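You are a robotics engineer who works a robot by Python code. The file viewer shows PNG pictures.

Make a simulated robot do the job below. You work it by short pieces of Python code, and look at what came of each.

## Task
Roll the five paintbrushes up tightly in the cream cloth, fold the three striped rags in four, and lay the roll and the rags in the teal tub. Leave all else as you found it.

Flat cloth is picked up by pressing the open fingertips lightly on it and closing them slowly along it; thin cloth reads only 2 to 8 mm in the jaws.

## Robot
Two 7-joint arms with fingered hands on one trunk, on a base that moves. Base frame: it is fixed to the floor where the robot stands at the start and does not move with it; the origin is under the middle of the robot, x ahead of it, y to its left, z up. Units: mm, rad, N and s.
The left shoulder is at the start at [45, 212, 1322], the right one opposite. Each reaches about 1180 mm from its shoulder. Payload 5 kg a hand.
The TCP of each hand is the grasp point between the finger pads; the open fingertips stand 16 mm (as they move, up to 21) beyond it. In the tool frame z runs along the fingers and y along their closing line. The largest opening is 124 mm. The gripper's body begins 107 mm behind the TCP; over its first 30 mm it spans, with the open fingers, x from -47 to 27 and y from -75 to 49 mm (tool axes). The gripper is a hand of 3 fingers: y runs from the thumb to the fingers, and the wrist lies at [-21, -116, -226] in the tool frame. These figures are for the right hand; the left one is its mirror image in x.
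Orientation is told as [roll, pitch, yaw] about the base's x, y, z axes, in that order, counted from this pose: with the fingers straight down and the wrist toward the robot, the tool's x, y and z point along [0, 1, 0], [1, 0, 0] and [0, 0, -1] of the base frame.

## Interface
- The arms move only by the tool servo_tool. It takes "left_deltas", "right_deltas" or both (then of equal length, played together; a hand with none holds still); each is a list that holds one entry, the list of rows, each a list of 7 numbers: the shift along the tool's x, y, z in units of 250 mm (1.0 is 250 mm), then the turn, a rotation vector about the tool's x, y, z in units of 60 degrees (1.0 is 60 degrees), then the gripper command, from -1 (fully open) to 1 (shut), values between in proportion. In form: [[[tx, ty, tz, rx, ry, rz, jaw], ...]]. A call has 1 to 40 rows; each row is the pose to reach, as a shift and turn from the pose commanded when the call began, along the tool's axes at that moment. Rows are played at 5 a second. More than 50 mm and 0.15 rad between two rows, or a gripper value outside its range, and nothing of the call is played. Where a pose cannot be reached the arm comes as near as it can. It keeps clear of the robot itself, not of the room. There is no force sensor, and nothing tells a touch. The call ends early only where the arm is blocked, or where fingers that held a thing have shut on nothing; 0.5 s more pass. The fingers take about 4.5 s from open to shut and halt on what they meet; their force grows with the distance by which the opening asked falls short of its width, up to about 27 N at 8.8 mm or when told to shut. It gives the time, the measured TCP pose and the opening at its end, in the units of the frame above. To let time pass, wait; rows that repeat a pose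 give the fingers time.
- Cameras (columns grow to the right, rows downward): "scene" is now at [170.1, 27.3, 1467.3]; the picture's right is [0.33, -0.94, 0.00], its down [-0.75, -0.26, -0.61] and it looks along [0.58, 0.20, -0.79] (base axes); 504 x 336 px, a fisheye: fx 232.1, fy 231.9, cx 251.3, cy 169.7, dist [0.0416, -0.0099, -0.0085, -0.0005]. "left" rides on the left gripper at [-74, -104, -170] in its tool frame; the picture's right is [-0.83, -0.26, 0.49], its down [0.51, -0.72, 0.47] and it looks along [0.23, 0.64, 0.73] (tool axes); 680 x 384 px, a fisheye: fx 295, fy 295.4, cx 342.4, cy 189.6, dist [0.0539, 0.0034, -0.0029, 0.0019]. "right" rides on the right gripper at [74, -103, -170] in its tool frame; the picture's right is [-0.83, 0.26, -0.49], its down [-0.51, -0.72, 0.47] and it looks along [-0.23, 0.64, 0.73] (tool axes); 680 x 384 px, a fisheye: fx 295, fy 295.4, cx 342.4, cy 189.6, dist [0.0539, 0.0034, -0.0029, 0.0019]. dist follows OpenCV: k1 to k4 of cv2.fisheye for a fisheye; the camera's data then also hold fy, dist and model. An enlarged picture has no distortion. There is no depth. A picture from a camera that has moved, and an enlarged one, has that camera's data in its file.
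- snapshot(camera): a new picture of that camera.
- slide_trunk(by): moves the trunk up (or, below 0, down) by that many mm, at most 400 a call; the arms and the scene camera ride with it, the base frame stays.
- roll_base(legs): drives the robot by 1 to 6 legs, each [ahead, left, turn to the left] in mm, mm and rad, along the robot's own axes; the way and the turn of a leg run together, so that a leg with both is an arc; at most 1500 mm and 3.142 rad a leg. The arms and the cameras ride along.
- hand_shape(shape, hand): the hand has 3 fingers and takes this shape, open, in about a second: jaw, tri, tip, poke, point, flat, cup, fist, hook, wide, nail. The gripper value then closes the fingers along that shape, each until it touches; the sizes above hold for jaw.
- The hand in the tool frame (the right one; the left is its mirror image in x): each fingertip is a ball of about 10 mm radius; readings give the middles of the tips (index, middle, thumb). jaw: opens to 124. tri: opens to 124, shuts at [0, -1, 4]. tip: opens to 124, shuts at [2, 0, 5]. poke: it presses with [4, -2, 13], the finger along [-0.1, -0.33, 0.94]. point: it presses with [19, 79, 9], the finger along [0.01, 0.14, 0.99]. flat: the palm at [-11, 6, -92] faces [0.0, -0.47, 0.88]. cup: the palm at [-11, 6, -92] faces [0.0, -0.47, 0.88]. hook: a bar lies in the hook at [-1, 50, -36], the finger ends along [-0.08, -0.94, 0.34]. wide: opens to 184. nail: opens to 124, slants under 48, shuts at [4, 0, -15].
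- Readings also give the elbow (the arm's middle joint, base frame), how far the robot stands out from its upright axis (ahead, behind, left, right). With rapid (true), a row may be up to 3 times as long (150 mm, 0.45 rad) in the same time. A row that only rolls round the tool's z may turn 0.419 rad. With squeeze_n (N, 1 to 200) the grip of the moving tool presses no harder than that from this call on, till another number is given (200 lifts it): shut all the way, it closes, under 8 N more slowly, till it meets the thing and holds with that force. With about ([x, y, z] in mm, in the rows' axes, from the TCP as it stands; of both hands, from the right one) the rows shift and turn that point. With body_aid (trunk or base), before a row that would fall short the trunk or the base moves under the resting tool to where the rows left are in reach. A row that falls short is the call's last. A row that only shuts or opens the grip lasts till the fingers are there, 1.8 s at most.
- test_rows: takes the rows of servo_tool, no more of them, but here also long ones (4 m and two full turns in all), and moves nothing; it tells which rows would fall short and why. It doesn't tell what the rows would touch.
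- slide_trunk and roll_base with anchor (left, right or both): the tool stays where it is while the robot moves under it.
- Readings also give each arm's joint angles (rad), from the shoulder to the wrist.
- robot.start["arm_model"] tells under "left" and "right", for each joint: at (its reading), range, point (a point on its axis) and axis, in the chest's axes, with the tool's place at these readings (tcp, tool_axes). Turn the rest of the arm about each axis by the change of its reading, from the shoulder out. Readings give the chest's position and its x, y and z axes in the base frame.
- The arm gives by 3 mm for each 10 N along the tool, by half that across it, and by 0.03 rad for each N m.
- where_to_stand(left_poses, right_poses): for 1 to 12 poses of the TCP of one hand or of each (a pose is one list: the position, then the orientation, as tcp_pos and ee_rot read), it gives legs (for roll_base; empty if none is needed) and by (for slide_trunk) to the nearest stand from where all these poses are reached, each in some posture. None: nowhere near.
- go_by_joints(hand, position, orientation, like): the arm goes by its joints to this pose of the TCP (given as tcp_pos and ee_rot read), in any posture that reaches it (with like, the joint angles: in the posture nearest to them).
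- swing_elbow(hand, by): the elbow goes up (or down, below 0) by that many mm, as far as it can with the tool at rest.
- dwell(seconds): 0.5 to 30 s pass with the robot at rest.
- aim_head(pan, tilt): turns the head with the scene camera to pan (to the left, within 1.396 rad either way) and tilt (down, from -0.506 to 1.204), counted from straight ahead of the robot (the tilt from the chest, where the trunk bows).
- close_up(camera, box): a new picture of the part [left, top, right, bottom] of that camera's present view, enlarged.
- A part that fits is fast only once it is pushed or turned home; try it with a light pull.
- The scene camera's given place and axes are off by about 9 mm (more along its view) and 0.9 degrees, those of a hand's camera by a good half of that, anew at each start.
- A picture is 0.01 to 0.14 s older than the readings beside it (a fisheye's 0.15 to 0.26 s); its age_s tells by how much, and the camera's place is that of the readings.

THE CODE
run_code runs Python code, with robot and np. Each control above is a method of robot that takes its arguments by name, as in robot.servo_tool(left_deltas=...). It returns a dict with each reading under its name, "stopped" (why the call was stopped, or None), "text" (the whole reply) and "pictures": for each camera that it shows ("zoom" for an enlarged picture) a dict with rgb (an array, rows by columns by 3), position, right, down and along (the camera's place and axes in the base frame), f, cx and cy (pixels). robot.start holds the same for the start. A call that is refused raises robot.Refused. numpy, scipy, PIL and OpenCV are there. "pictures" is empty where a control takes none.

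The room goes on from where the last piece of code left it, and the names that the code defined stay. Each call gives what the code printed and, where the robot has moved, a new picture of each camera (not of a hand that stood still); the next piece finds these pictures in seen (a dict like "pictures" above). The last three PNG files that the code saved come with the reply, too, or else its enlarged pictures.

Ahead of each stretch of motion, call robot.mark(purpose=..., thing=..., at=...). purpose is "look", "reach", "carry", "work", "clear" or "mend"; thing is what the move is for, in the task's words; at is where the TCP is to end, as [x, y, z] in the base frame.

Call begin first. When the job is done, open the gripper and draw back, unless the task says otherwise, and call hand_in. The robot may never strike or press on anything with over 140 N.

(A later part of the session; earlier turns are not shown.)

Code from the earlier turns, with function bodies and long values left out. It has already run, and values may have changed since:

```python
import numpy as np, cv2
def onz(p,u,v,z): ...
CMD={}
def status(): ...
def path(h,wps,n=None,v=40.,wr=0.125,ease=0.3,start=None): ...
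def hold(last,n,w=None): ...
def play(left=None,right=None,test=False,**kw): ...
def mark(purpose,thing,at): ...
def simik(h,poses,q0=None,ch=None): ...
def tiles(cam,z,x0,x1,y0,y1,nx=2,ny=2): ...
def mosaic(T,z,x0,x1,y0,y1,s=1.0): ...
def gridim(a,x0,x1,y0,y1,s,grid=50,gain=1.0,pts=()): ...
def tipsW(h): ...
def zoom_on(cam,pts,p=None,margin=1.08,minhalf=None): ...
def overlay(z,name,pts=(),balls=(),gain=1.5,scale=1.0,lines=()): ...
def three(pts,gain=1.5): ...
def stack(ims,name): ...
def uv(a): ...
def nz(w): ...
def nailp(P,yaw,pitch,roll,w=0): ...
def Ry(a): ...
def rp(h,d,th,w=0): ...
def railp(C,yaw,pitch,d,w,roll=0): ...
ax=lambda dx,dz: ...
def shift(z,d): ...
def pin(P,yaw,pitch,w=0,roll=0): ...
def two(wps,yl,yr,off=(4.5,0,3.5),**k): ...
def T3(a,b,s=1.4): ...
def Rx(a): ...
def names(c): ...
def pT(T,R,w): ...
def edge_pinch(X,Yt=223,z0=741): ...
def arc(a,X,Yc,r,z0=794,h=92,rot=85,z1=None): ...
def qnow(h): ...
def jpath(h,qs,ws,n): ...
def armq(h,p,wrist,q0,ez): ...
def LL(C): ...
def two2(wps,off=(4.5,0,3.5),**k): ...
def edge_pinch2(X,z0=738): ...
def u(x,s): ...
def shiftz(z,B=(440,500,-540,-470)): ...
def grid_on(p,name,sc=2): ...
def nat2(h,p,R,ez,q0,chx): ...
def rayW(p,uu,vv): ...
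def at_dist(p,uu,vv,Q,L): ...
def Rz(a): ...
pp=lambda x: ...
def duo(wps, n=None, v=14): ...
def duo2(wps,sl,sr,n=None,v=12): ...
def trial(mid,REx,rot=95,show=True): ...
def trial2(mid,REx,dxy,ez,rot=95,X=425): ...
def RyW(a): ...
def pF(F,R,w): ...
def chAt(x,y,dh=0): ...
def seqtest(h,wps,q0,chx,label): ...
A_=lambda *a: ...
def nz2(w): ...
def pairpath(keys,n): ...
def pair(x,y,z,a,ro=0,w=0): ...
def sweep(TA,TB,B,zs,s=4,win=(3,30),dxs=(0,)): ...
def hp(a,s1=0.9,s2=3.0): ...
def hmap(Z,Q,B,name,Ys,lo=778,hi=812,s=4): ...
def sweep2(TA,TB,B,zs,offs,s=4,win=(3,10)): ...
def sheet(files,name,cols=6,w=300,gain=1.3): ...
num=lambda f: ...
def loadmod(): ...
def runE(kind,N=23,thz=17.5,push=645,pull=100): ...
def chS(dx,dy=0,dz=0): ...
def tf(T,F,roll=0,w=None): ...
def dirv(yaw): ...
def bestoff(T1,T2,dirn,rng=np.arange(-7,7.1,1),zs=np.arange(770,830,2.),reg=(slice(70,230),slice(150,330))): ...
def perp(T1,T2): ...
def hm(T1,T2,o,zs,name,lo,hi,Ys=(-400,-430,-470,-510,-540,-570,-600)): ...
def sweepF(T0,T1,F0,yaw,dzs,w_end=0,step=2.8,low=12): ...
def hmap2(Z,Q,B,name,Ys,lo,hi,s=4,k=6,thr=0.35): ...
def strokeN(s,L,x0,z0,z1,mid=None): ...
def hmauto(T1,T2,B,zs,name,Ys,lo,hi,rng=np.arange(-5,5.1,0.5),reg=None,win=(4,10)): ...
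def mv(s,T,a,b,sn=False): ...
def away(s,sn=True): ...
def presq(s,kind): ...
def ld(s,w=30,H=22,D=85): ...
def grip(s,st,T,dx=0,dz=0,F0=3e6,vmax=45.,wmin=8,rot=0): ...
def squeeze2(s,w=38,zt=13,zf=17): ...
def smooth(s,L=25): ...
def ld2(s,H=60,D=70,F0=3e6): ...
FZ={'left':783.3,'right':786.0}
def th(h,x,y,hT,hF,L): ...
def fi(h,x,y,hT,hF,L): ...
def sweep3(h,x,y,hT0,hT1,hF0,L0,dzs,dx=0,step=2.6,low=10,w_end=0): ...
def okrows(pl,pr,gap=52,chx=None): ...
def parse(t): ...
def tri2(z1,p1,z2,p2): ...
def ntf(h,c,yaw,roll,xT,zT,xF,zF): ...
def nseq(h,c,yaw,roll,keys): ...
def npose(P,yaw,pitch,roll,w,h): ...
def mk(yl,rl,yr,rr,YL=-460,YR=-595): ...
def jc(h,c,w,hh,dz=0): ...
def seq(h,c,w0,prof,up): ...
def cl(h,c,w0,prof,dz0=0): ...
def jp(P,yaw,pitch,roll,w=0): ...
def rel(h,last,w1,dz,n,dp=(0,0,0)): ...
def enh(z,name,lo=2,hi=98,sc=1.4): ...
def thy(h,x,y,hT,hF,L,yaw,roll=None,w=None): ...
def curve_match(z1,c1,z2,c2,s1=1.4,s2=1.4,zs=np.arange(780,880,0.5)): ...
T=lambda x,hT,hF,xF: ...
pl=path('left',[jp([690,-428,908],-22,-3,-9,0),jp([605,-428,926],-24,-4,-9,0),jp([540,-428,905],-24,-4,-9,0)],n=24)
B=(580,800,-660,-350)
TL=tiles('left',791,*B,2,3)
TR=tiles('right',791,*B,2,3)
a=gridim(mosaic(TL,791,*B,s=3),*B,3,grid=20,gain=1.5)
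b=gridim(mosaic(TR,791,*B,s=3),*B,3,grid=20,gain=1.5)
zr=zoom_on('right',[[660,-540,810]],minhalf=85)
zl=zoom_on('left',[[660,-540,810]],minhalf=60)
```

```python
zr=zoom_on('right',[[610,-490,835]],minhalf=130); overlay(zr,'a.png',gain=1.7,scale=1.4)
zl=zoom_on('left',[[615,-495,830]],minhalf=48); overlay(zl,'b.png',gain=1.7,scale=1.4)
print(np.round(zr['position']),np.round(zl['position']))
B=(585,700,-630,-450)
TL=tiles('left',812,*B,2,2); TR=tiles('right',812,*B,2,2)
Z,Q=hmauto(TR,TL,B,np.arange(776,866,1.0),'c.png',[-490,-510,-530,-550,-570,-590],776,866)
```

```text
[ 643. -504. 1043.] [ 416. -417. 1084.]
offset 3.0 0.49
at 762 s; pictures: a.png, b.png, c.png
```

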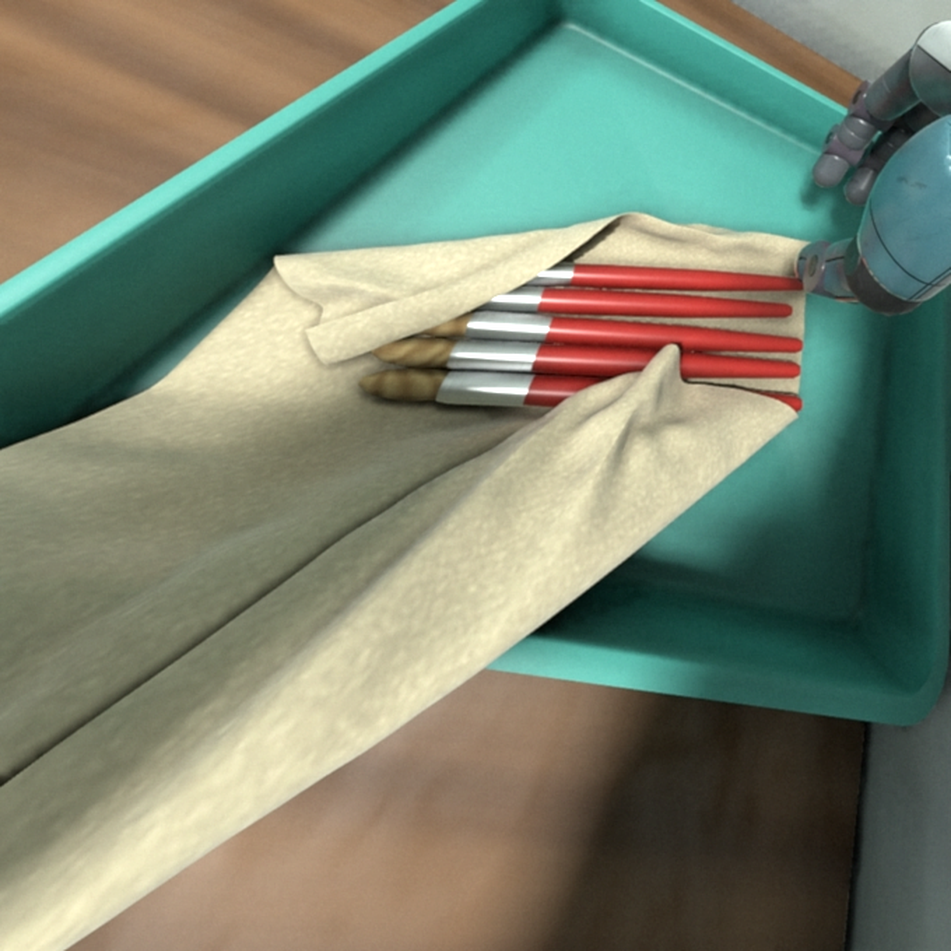

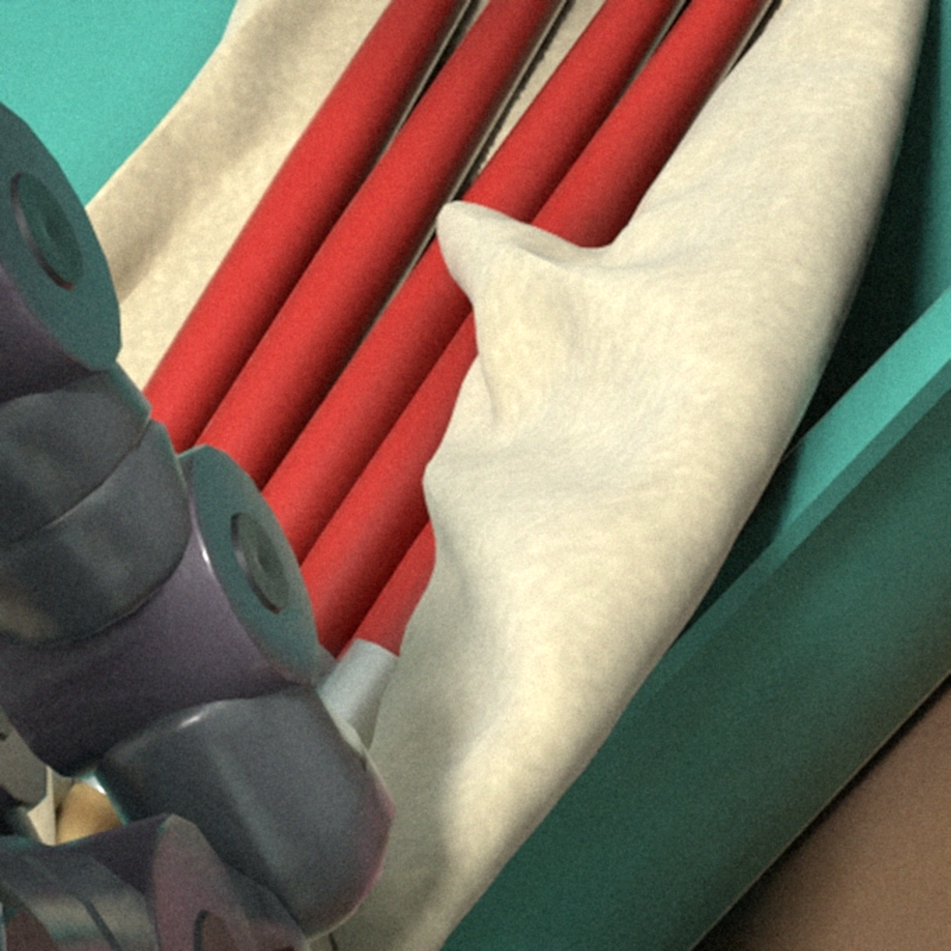

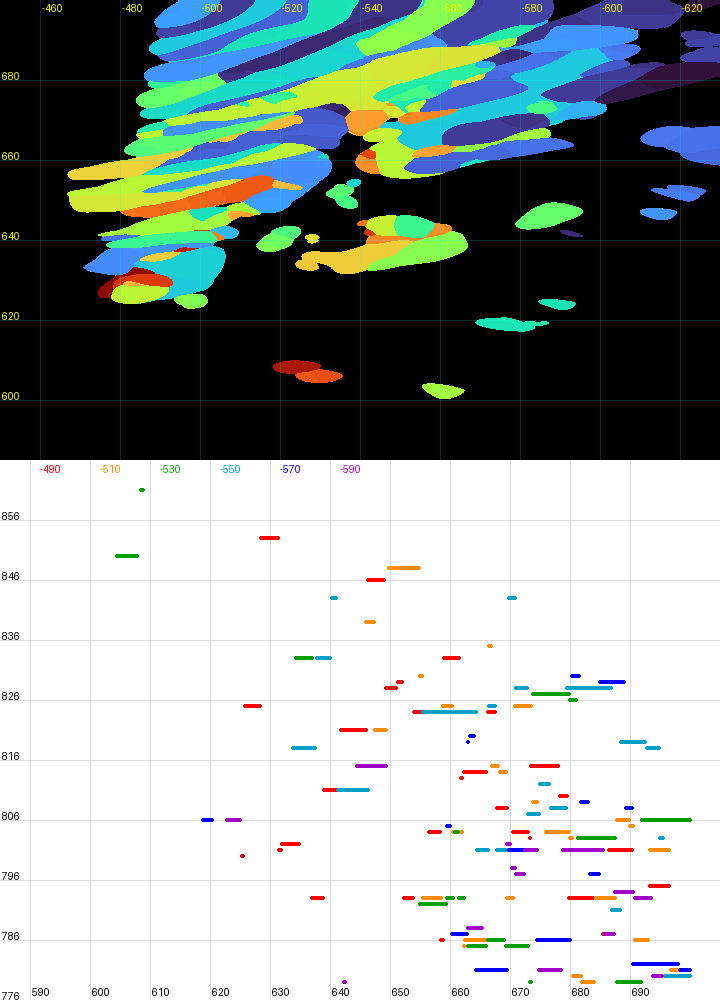

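```python
def hand_pts(h,pose):
    p,R,w=pose; s=1 if h=='right' else -1; P=[]
    for x in (-30,0,25):
        for y,z in ((52,-75),(55,-50),(40,-110),(0,-130),(-40,-160),(-65,-110),(-60,-70),(-80,-190),(-116,-226),(-150,-215),(-90,-255)): P.append([s*x,y,z])
    P+=[[s*74,-103,-170],[s*50,-110,-185]]
    return p+np.array(P,float)@R.T
def hgap(pl,pr):
    n=max(len(pl),len(pr)); pl=pl+hold(pl[-1],n-len(pl)); pr=pr+hold(pr[-1],n-len(pr))
    return round(min(np.linalg.norm(hand_pts('left',a)[:,None]-hand_pts('right',b)[None],axis=2).min() for a,b in zip(pl,pr)))
print('now',hgap([CMD['left']],[CMD['right']]))
for L_,R_ in [(([535,-418,875],-35,-4,-15),([724,-478,800],32,0,0)),(([535,-418,875],-35,-10,-20),([724,-478,800],32,8,0)),(([525,-420,862],-40,-15,-20),([724,-478,800],35,5,3))]:
    gl=jp(*L_,0); gr=jp(*R_,22); pl=path('left',[gl],n=16); pr=path('right',[gr],n=16); okrows(pl,pr); print('hgap',hgap(pl,pr))
```

```text
now 98
left err 0.0 margin [1.2, 0.4, 1.07, 0.7, 2.26, 0.51, 1.48] elbowY 103.0 wristY -321.0 max dw 0.0
right err 0.1 margin [1.88, 1.05, 2.38, 0.99, 1.8, 0.6, 2.43] elbowY -530.0 wristY -603.0 max dw 1.0
camgap 214
hgap 37
left err 0.1 margin [1.2, 0.4, 1.06, 0.65, 2.29, 0.51, 1.48] elbowY 103.0 wristY -321.0 max dw 0.0
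right err 0.1 margin [1.86, 1.04, 2.3, 1.01, 1.87, 0.51, 2.48] elbowY -530.0 wristY -603.0 max dw 1.0
camgap 234
hgap 59
left err 0.2 margin [1.2, 0.4, 1.01, 0.63, 2.29, 0.51, 1.48] elbowY 104.0 wristY -320.0 max dw 0.0
right err 0.1 margin [1.86, 1.03, 2.33, 1.01, 1.79, 0.51, 2.41] elbowY -530.0 wristY -604.0 max dw 1.0
camgap 245
hgap 83
at 762 s; pictures: none, as the robot has not moved
```

```python
gl=jp([525,-420,862],-40,-15,-20,0); gr=jp([724,-479,836],32,4,2,22)
pl=path('left',[gl],n=12); pr=path('right',[gr],n=14); pl+=hold(pl[-1],2)
mark('mend','cream cloth: take the flap edge',gr[0])
print(hgap(pl,pr))
if okrows(pl,pr,gap=47): play(pl,pr,squeeze_n=200)
status(); print(tipsW('right'))
zl,zr,zs=three([[680,-430,790],[760,-430,820],[680,-540,790],[760,-540,820]])
```

```text
95
left err 0.2 margin [1.2, 0.4, 1.01, 0.63, 2.29, 0.52, 1.48] elbowY 105.0 wristY -319.0 max dw 0.0
right err 0.1 margin [1.85, 1.05, 2.35, 1.0, 1.81, 0.49, 2.49] elbowY -530.0 wristY -603.0 max dw 1.2
camgap 245
left W [ 525.4 -417.3  866.5] ypr [-40.1 -14.7 -20.2] w 0.8 | cmd-meas [-0.3 -0.8 -0.5] [-0.  -0.4  0.2] elbow [ 557.  196. 1019.] q [1.66, 0.18, -1.55, 1.89, 0.38, -1.02, 1.44]
right W [ 724.7 -479.1  839.6] ypr [32.1  4.1  1.7] w 23.6 | cmd-meas [-0.3  0.1  0.8] [ 0.3  0.1 -0.1] elbow [ 242. -520.  917.] q [1.11, 0.65, -0.22, 1.51, 1.06, -1.51, -0.52]
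t 765.6 stopped None trunk [-409.0, 155.0]
[[ 737.4 -460.3  833.4]
 [ 749.6 -480.9  832.6]
 [ 705.4 -489.9  837.7]]
at 766 s; pictures: scene, right, left, a.png, b.png, c.png
```

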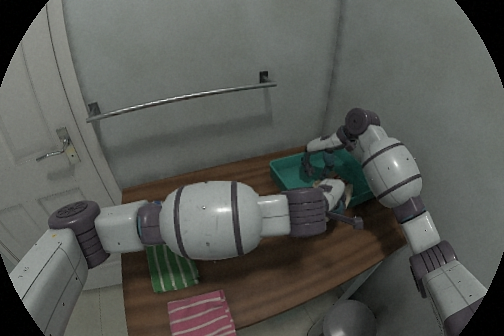

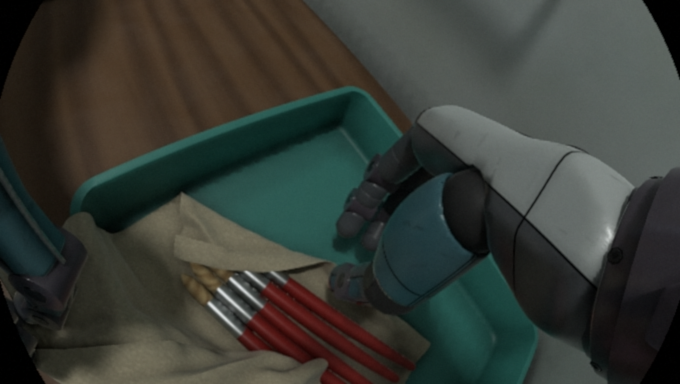

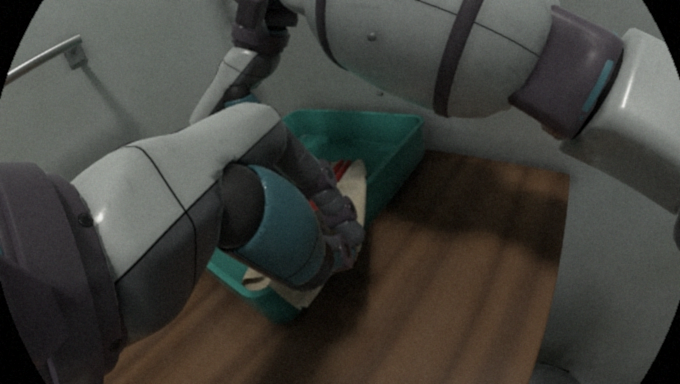

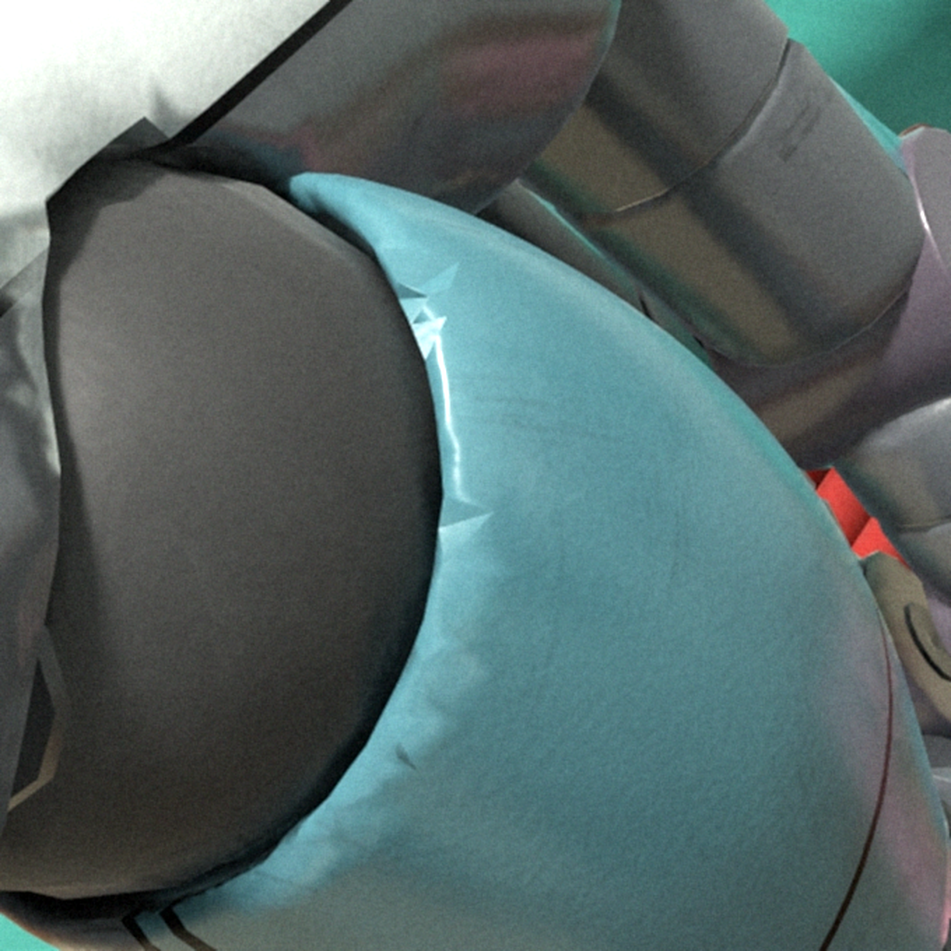

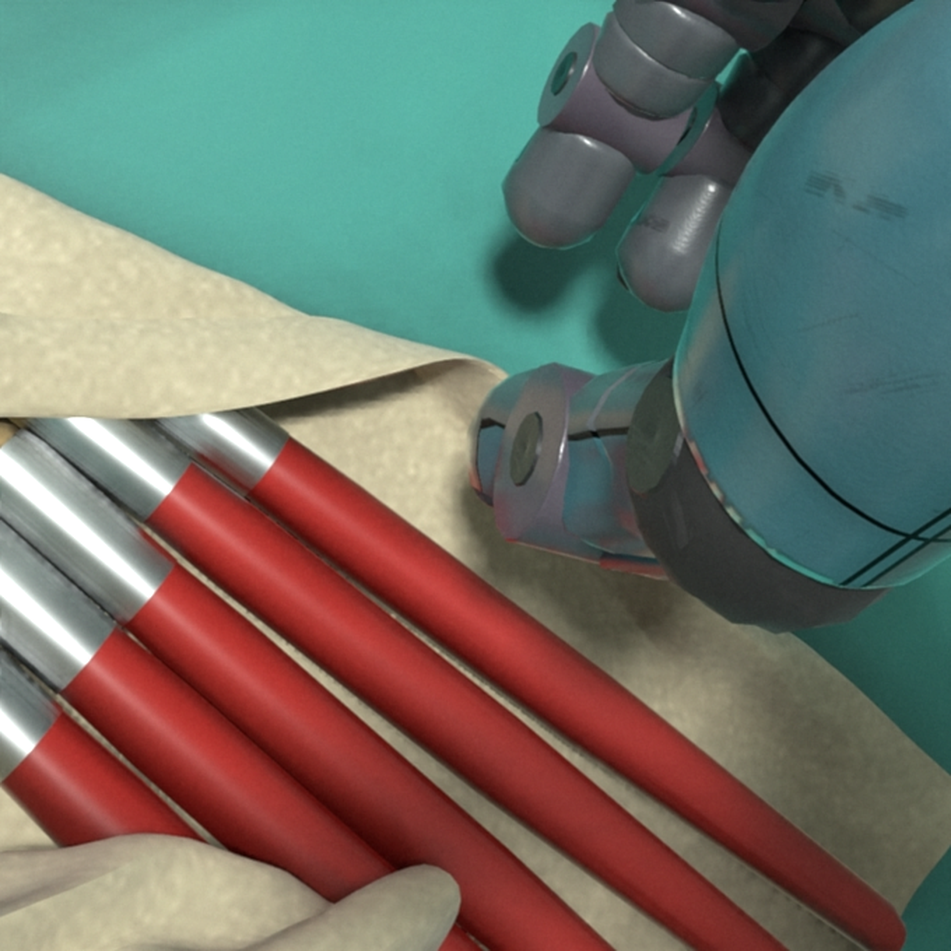

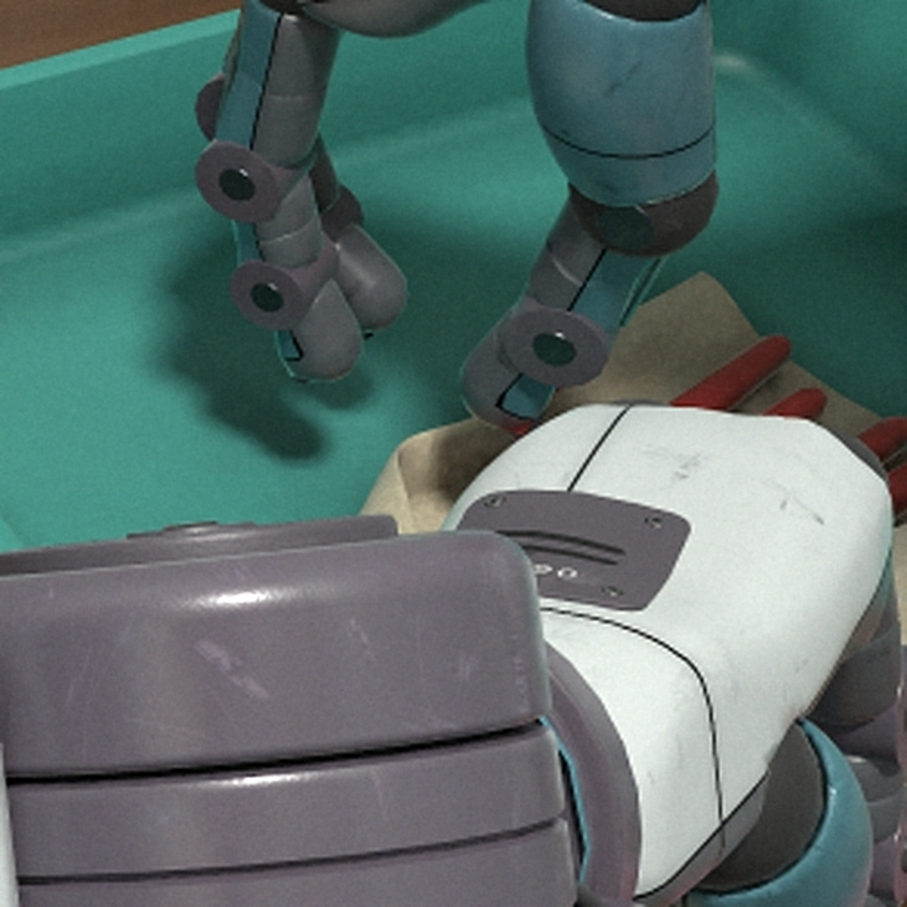

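```python
print('apex',tri2(zr,(u(445,1.4),u(358,1.4)),zs,(u(403,1.8),u(443,1.8))))
print('Btip',tri2(zr,(u(890,1.4),u(925,1.4)),zs,(u(780,1.8),u(347,1.8))))
print('corner',np.round(onz(zs,u(706,1.8),u(272,1.8),790)))
curve_match(zr,[(300,398),(370,378),(420,363),(470,358)],zs,[(412,535),(405,500),(398,465),(403,443),(420,433),(475,418)],s1=1.4,s2=1.8,zs=np.arange(775,830,.5))
for zz in (790,800,810): print(zz,[np.round(onz(zr,u(a,1.4),u(b,1.4),zz)[:2]).tolist() for a,b in [(200,412),(300,398),(370,378),(445,358),(500,372),(290,438),(420,540)]])
```

```text
apex [ 715.2 -471.1  811.6]
Btip [ 739.8 -604.7  782.3]
corner [ 763. -599.  790.]
(300, 398) 8.8 [ 693. -463.  802.]
(370, 378) 0.2 [ 705. -467.  803.]
(420, 363) 0.4 [ 713. -470.  806.]
(470, 358) 6.5 [ 721. -474.  808.]
790 [[682.0, -455.0], [698.0, -463.0], [711.0, -467.0], [726.0, -472.0], [734.0, -480.0], [693.0, -467.0], [703.0, -495.0]]
800 [[679.0, -456.0], [694.0, -463.0], [707.0, -467.0], [721.0, -472.0], [728.0, -479.0], [689.0, -467.0], [698.0, -493.0]]
810 [[676.0, -456.0], [690.0, -463.0], [702.0, -467.0], [716.0, -471.0], [723.0, -479.0], [686.0, -467.0], [694.0, -492.0]]
at 766 s; pictures: none, as the robot has not moved
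```

```python
g=jp([724,-476,FZ['right']+13.5],38,1,1,19)
pr=path('right',[g],n=7)
pr+=[jp([724-1.0*k/5,-476,FZ['right']+13.5],38,1,1,max(0,19-3.8*k)) for k in range(1,6)]; pr+=hold(pr[-1],3)
print(hgap([CMD['left']],pr))
if okrows(hold(CMD['left'],len(pr)),pr,gap=47): play(None,pr,squeeze_n=200)
status(); print(tipsW('right'))
zr=zoom_on('right',[[712,-470,800]],minhalf=75); overlay(zr,'a.png',gain=1.6,scale=1.4)
zs=zoom_on('scene',[[720,-476,810]],minhalf=22); overlay(zs,'b.png',gain=1.4,scale=1.8)
```

```text
72
left err 0.0 margin [1.31, 0.58, 1.01, 0.63, 2.49, 0.98, 1.56] elbowY 195.0 wristY -238.0 max dw 0.0
right err 0.2 margin [1.86, 1.04, 2.35, 1.01, 1.75, 0.5, 2.33] elbowY -520.0 wristY -565.0 max dw 3.8
camgap 248
left W [ 525.8 -417.3  866.4] ypr [-40.1 -15.2 -20. ] w 0.8 | cmd-meas [-0.6 -0.9 -0.4] [0.1 0.1 0.1] elbow [ 557.  196. 1018.] q [1.66, 0.18, -1.56, 1.89, 0.37, -1.02, 1.44]
right W [ 723.8 -475.6  803.9] ypr [37.8  1.   0.9] w 4.2 | cmd-meas [-0.7 -0.4 -0. ] [0.1 0.1 0.2] elbow [ 230. -512.  900.] q [1.06, 0.63, -0.19, 1.48, 1.1, -1.45, -0.67]
t 770.2 stopped None trunk [-409.0, 155.0]
[[ 727.7 -462.8  800.3]
 [ 738.6 -482.2  801.6]
 [ 719.4 -479.1  802.6]]
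at 770 s; pictures: scene, right, a.png, b.png
```

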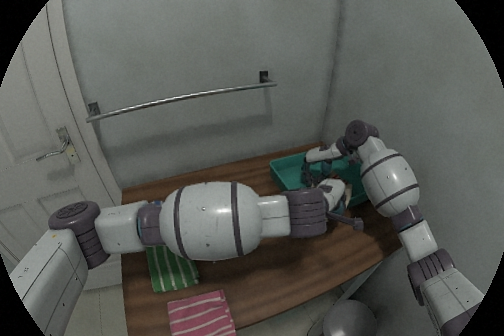

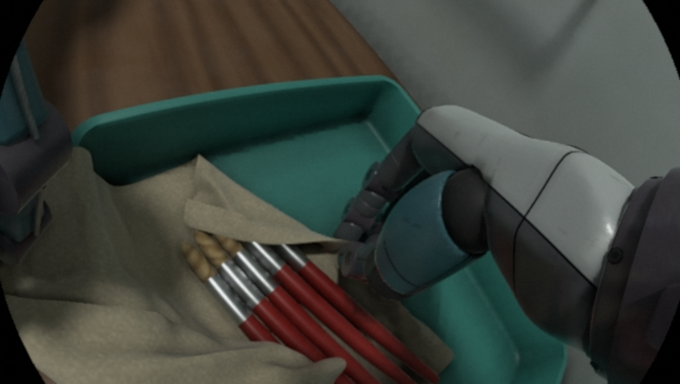

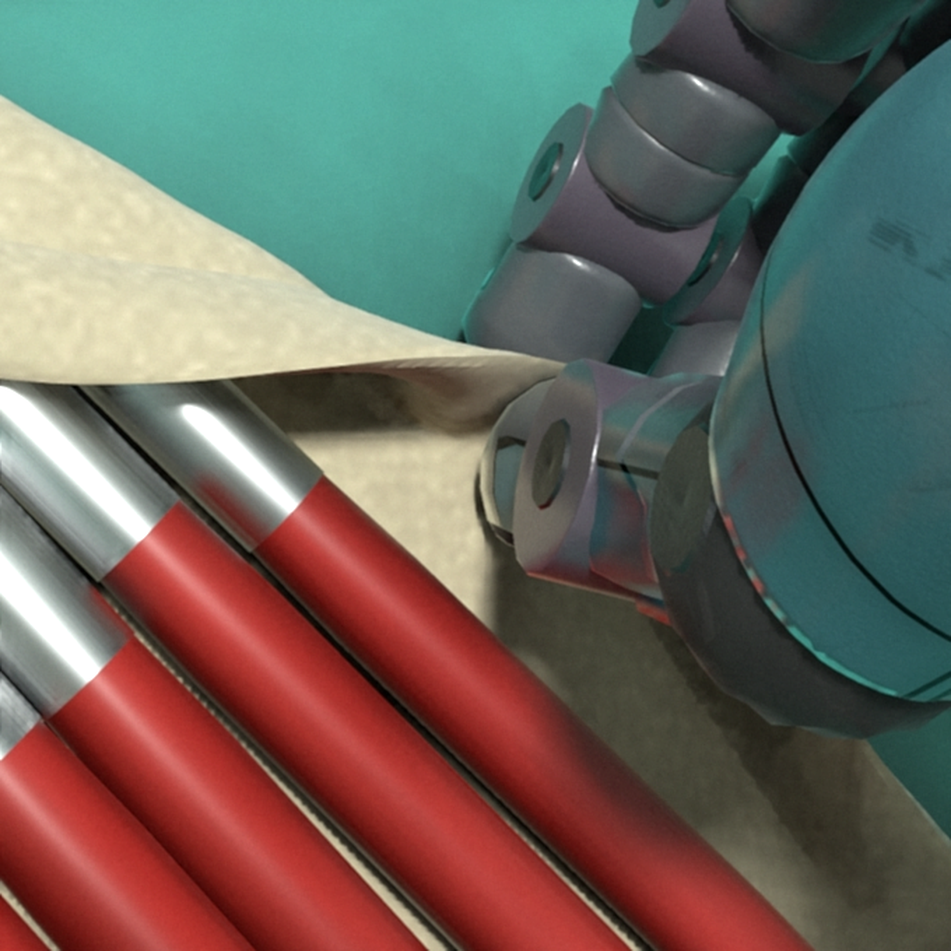

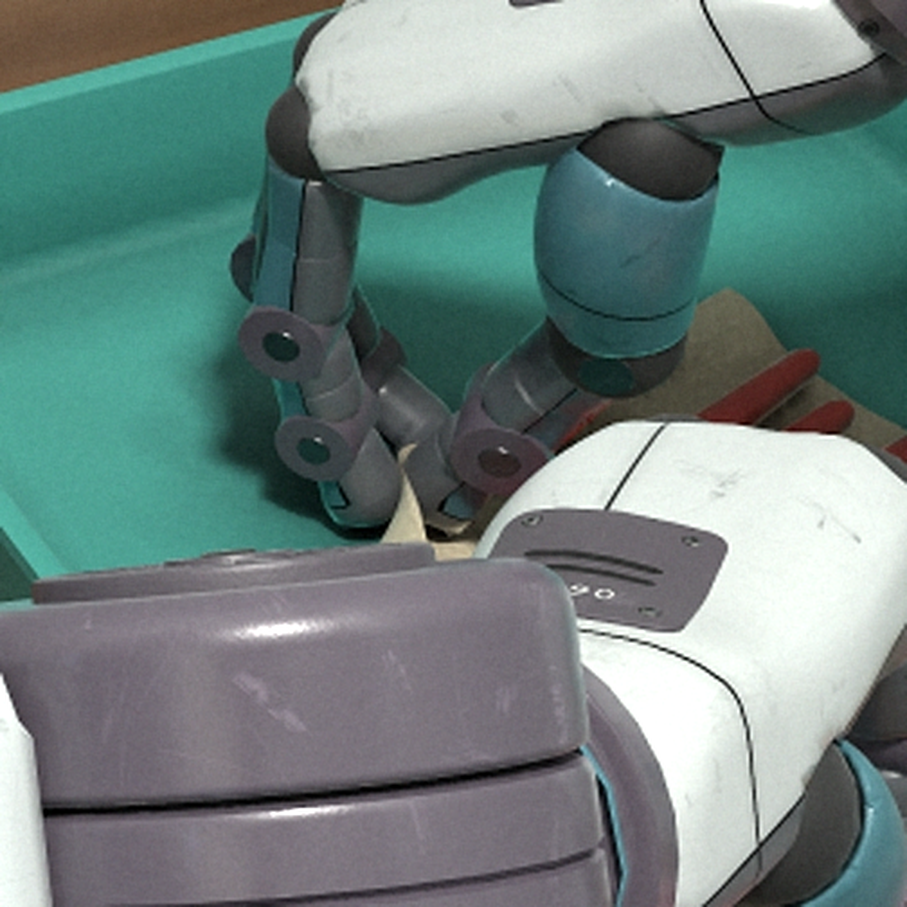

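```python
gl=jp([572,-433,860],-32,-8,-15,0); gr=jp([810,-498,FZ['right']+17],18,0,1,0)
pr=path('right',[gr],n=18)
pl=hold(CMD['left'],5)+path('left',[gl],n=13)
mark('mend','cream cloth: draw it straight',gr[0])
print(hgap(pl,pr))
if okrows(pl,pr,gap=47): play(pl,pr,squeeze_n=200)
status()
zl,zr,zs=three([[620,-390,790],[820,-390,800],[620,-650,790],[820,-650,800]])
```

```text
73
left err 0.1 margin [1.25, 0.49, 1.01, 0.62, 2.36, 0.82, 1.56] elbowY 149.0 wristY -288.0 max dw 0.0
right err 0.0 margin [1.78, 0.95, 2.34, 1.04, 1.76, 0.55, 2.33] elbowY -512.0 wristY -565.0 max dw 0.0
camgap 252
left W [ 572.9 -430.8  864.6] ypr [-32.3  -8.4 -15.3] w 0.8 | cmd-meas [-0.8 -1.  -0.4] [0.4 0.2 0.3] elbow [ 562.  151. 1041.] q [1.71, 0.1, -1.53, 1.75, 0.5, -1.18, 1.44]
right W [ 810.4 -498.4  806.1] ypr [18.2  0.2  0.8] w 0.8 | cmd-meas [-0.4  0.4  1.3] [ 0.3 -0.2 -0.2] elbow [ 288. -485.  914.] q [1.19, 0.55, -0.23, 1.3, 0.88, -1.32, -0.42]
t 774.3 stopped None trunk [-409.0, 155.0]
at 774 s; pictures: scene, right, left, a.png, b.png, c.png
```

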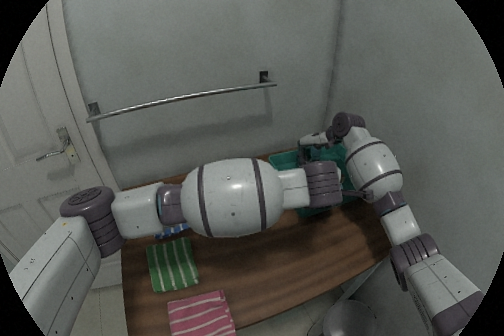

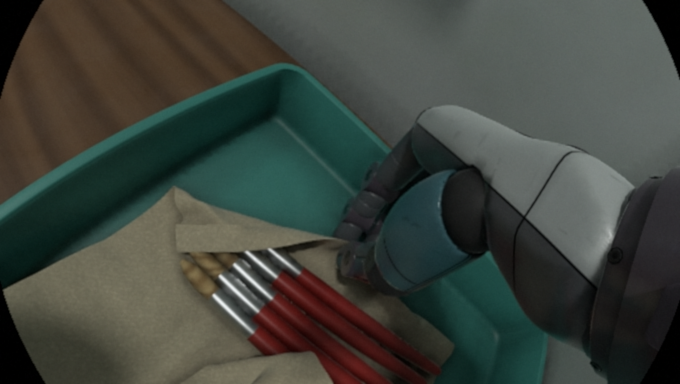

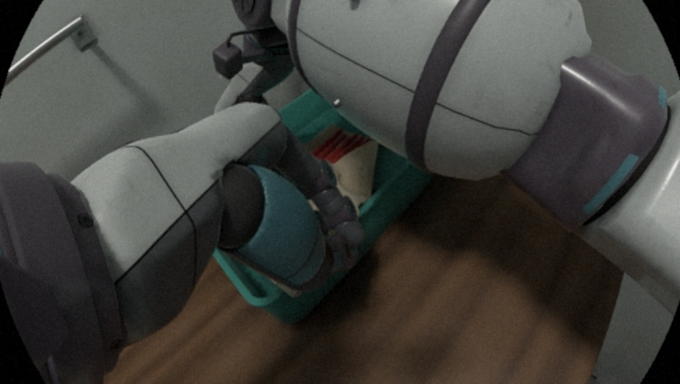

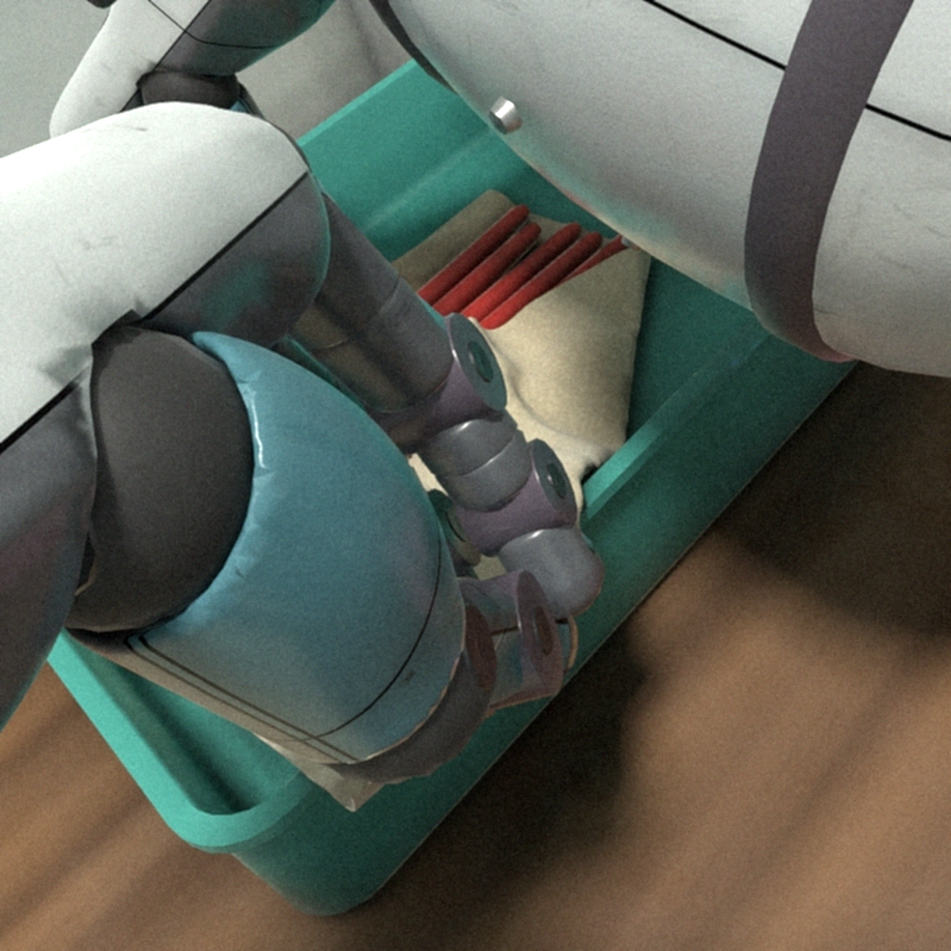

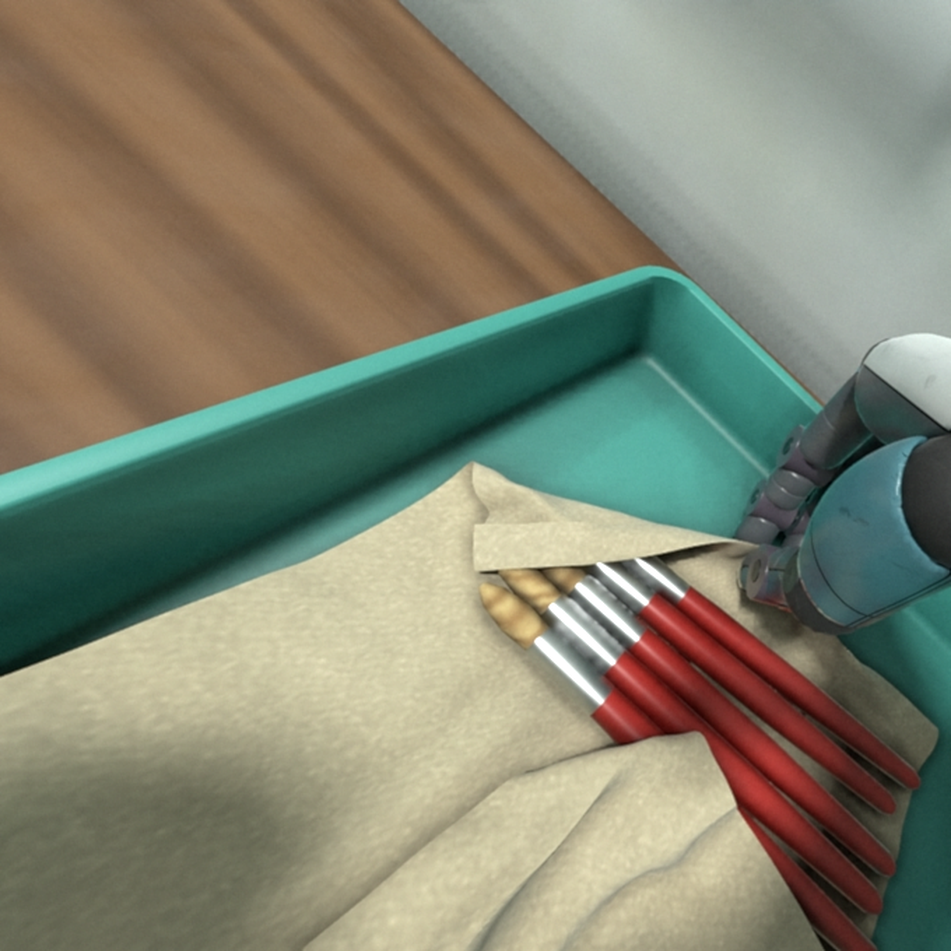

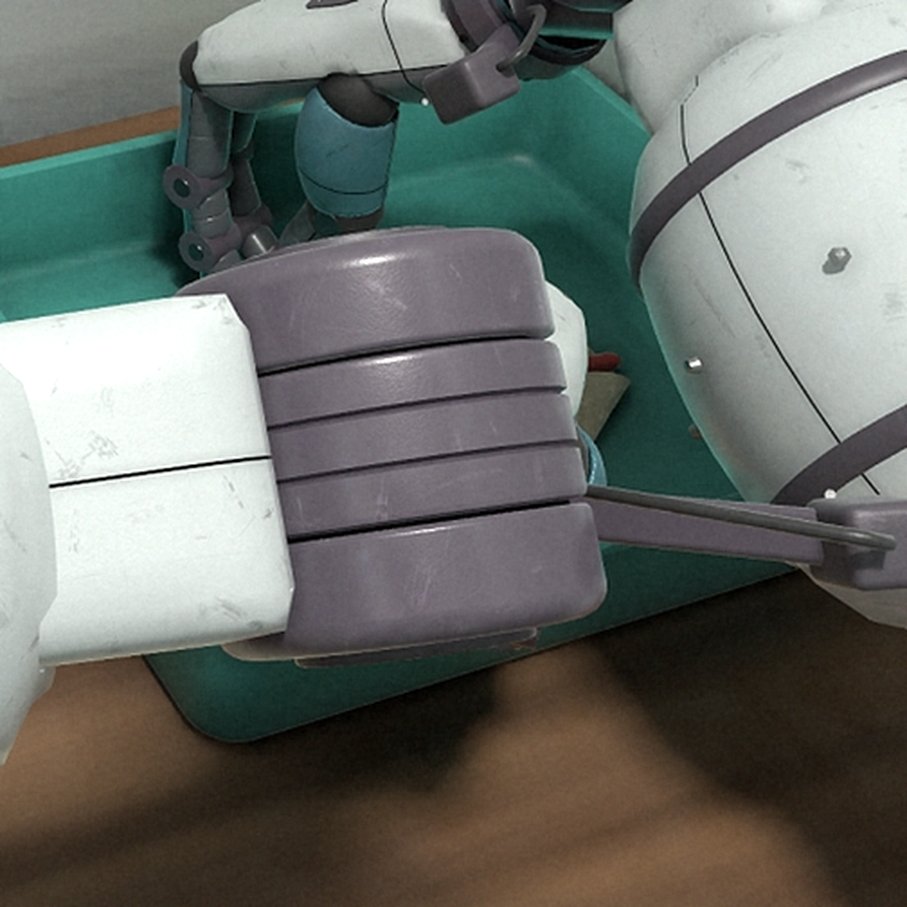

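```python
B=(590,850,-670,-350)
TL=tiles('left',791,*B,2,3); TR=tiles('right',791,*B,3,3)
a=gridim(mosaic(TL,791,*B,s=3),*B,3,grid=20,gain=1.5); b=gridim(mosaic(TR,791,*B,s=3),*B,3,grid=20,gain=1.5)
a.save('a.png'); b.save('b.png')
zr=zoom_on('right',[[805,-490,803]],minhalf=40); overlay(zr,'c.png',gain=1.8,scale=1.4)
```

```text
at 774 s; pictures: a.png, b.png, c.png
```

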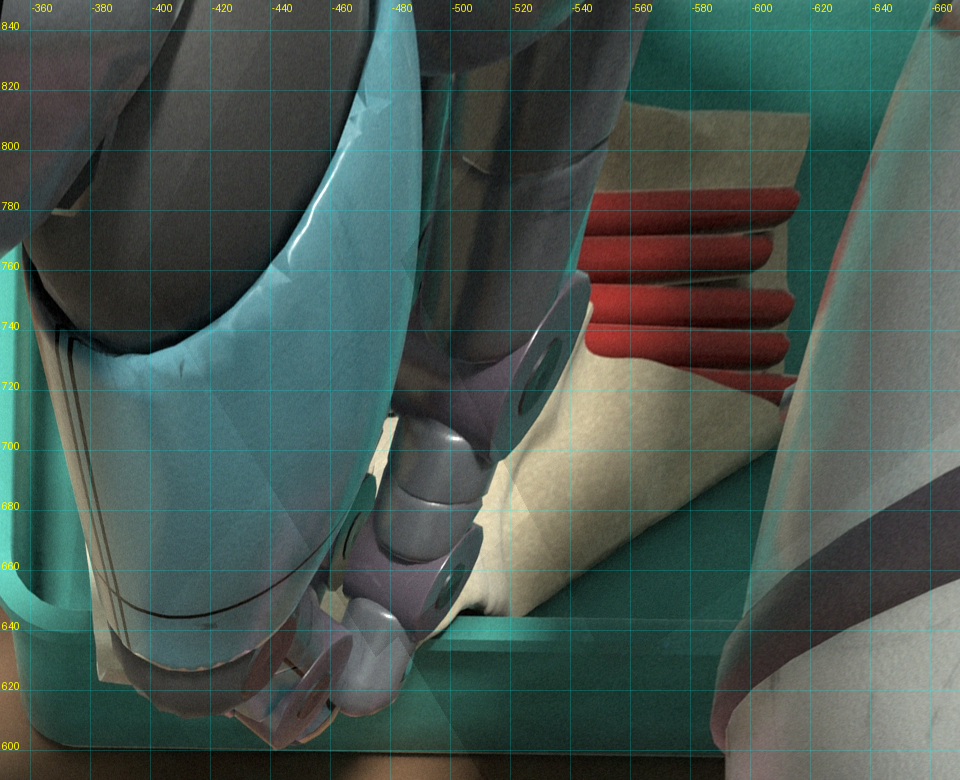

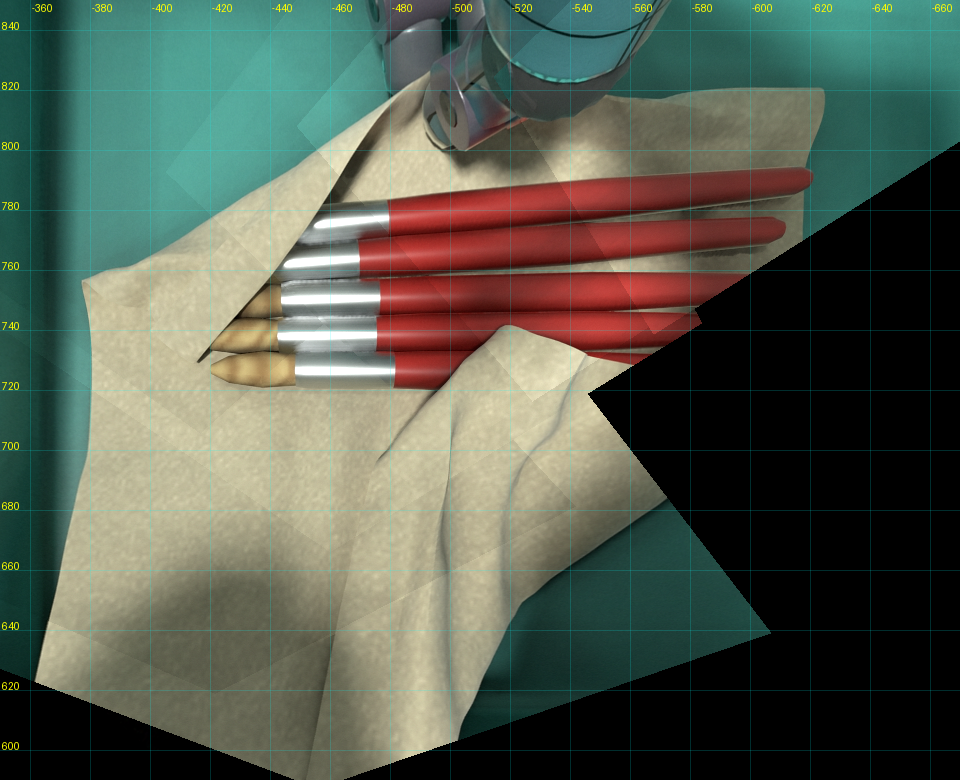

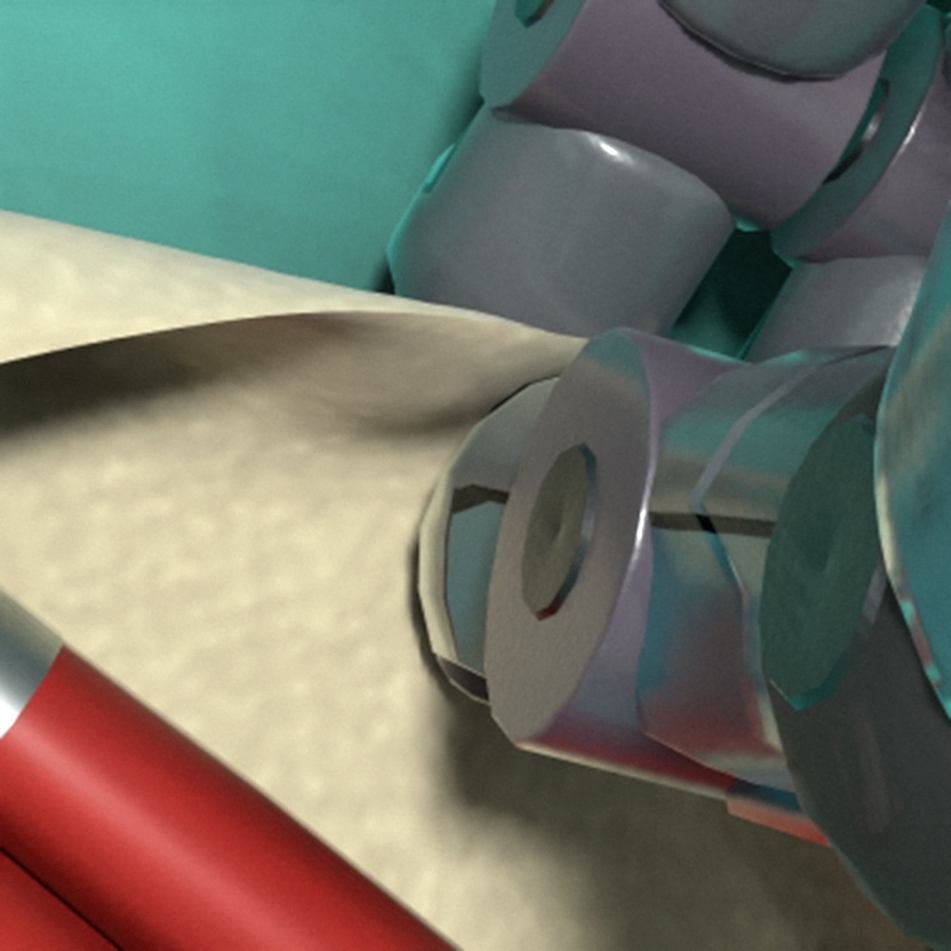

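```python
Fz=FZ['right']
wr1=[jp([800,-497,Fz+42],20,5,1,0),jp([778,-496,Fz+64],24,11,1,0),jp([750,-496,Fz+70],27,16,1,0)]
wr2=[jp([717,-496,Fz+56],30,20,1,0),jp([694,-496,Fz+31],30,22,1,0)]
gl1=jp([572,-426,862],-40,-14,-22,0); gl2=jp([563,-420,858],-45,-20,-25,0)
pr1=path('right',wr1,n=14); pl1=path('left',[gl1],n=14)
pr2=path('right',wr2,n=10,start=pr1[-1]); pl2=path('left',[gl2],n=10,start=pl1[-1])
okrows(pl1+pl2,pr1+pr2); print(hgap(pl1,pr1),hgap(pl2,pr2))
o=simik('right',pr1+pr2); 
def segd(p,a,b):
    t=np.clip((p-a)@(b-a)/((b-a)@(b-a)),0,1); return np.linalg.norm(p-a-t*(b-a))
def armgap(pl,pr):
    o=simik('right',pr); return round(min(min(segd(p,k[1][3],k[1][5]) for p in hand_pts('left',a)) for k,a in zip(o,pl+hold(pl[-1],max(0,len(pr)-len(pl))))))
print('forearm axis to left hand',armgap([CMD['left']],[CMD['right']]),armgap(pl1+pl2,pr1+pr2))
```

```text
left err 0.1 margin [1.26, 0.49, 1.04, 0.7, 2.36, 0.83, 1.57] elbowY 150.0 wristY -287.0 max dw 0.0
right err 0.2 margin [1.67, 0.95, 2.21, 1.06, 1.94, 0.29, 2.55] elbowY -522.0 wristY -557.0 max dw 0.0
camgap 234
87 82
forearm axis to left hand 95 96
at 774 s; pictures: none, as the robot has not moved
```

```python
mark('work','cream cloth: fold the flap over the paintbrushes',pr1[-1][0])
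play(pl1,pr1,squeeze_n=200); status()
zl,zr,zs=three([[670,-390,790],[820,-390,800],[670,-640,790],[820,-640,800]])
```

```text
left W [ 572.6 -423.8  866.5] ypr [-40.1 -14.1 -22.2] w 0.9 | cmd-meas [-0.3 -0.3 -0.5] [ 0.2 -0.1  0.2] elbow [ 560.  201. 1024.] q [1.66, 0.2, -1.52, 1.78, 0.47, -0.91, 1.36]
right W [ 750.7 -495.3  859.1] ypr [27.  16.1  0.8] w 0.0 | cmd-meas [ 0.4 -0.3  1.1] [ 0.2 -0.  -0. ] elbow [ 304. -509.  955.] q [1.29, 0.6, -0.34, 1.36, 0.91, -1.66, -0.43]
t 777.4 stopped None trunk [-409.0, 155.0]
at 778 s; pictures: scene, right, left, a.png, b.png, c.png
```

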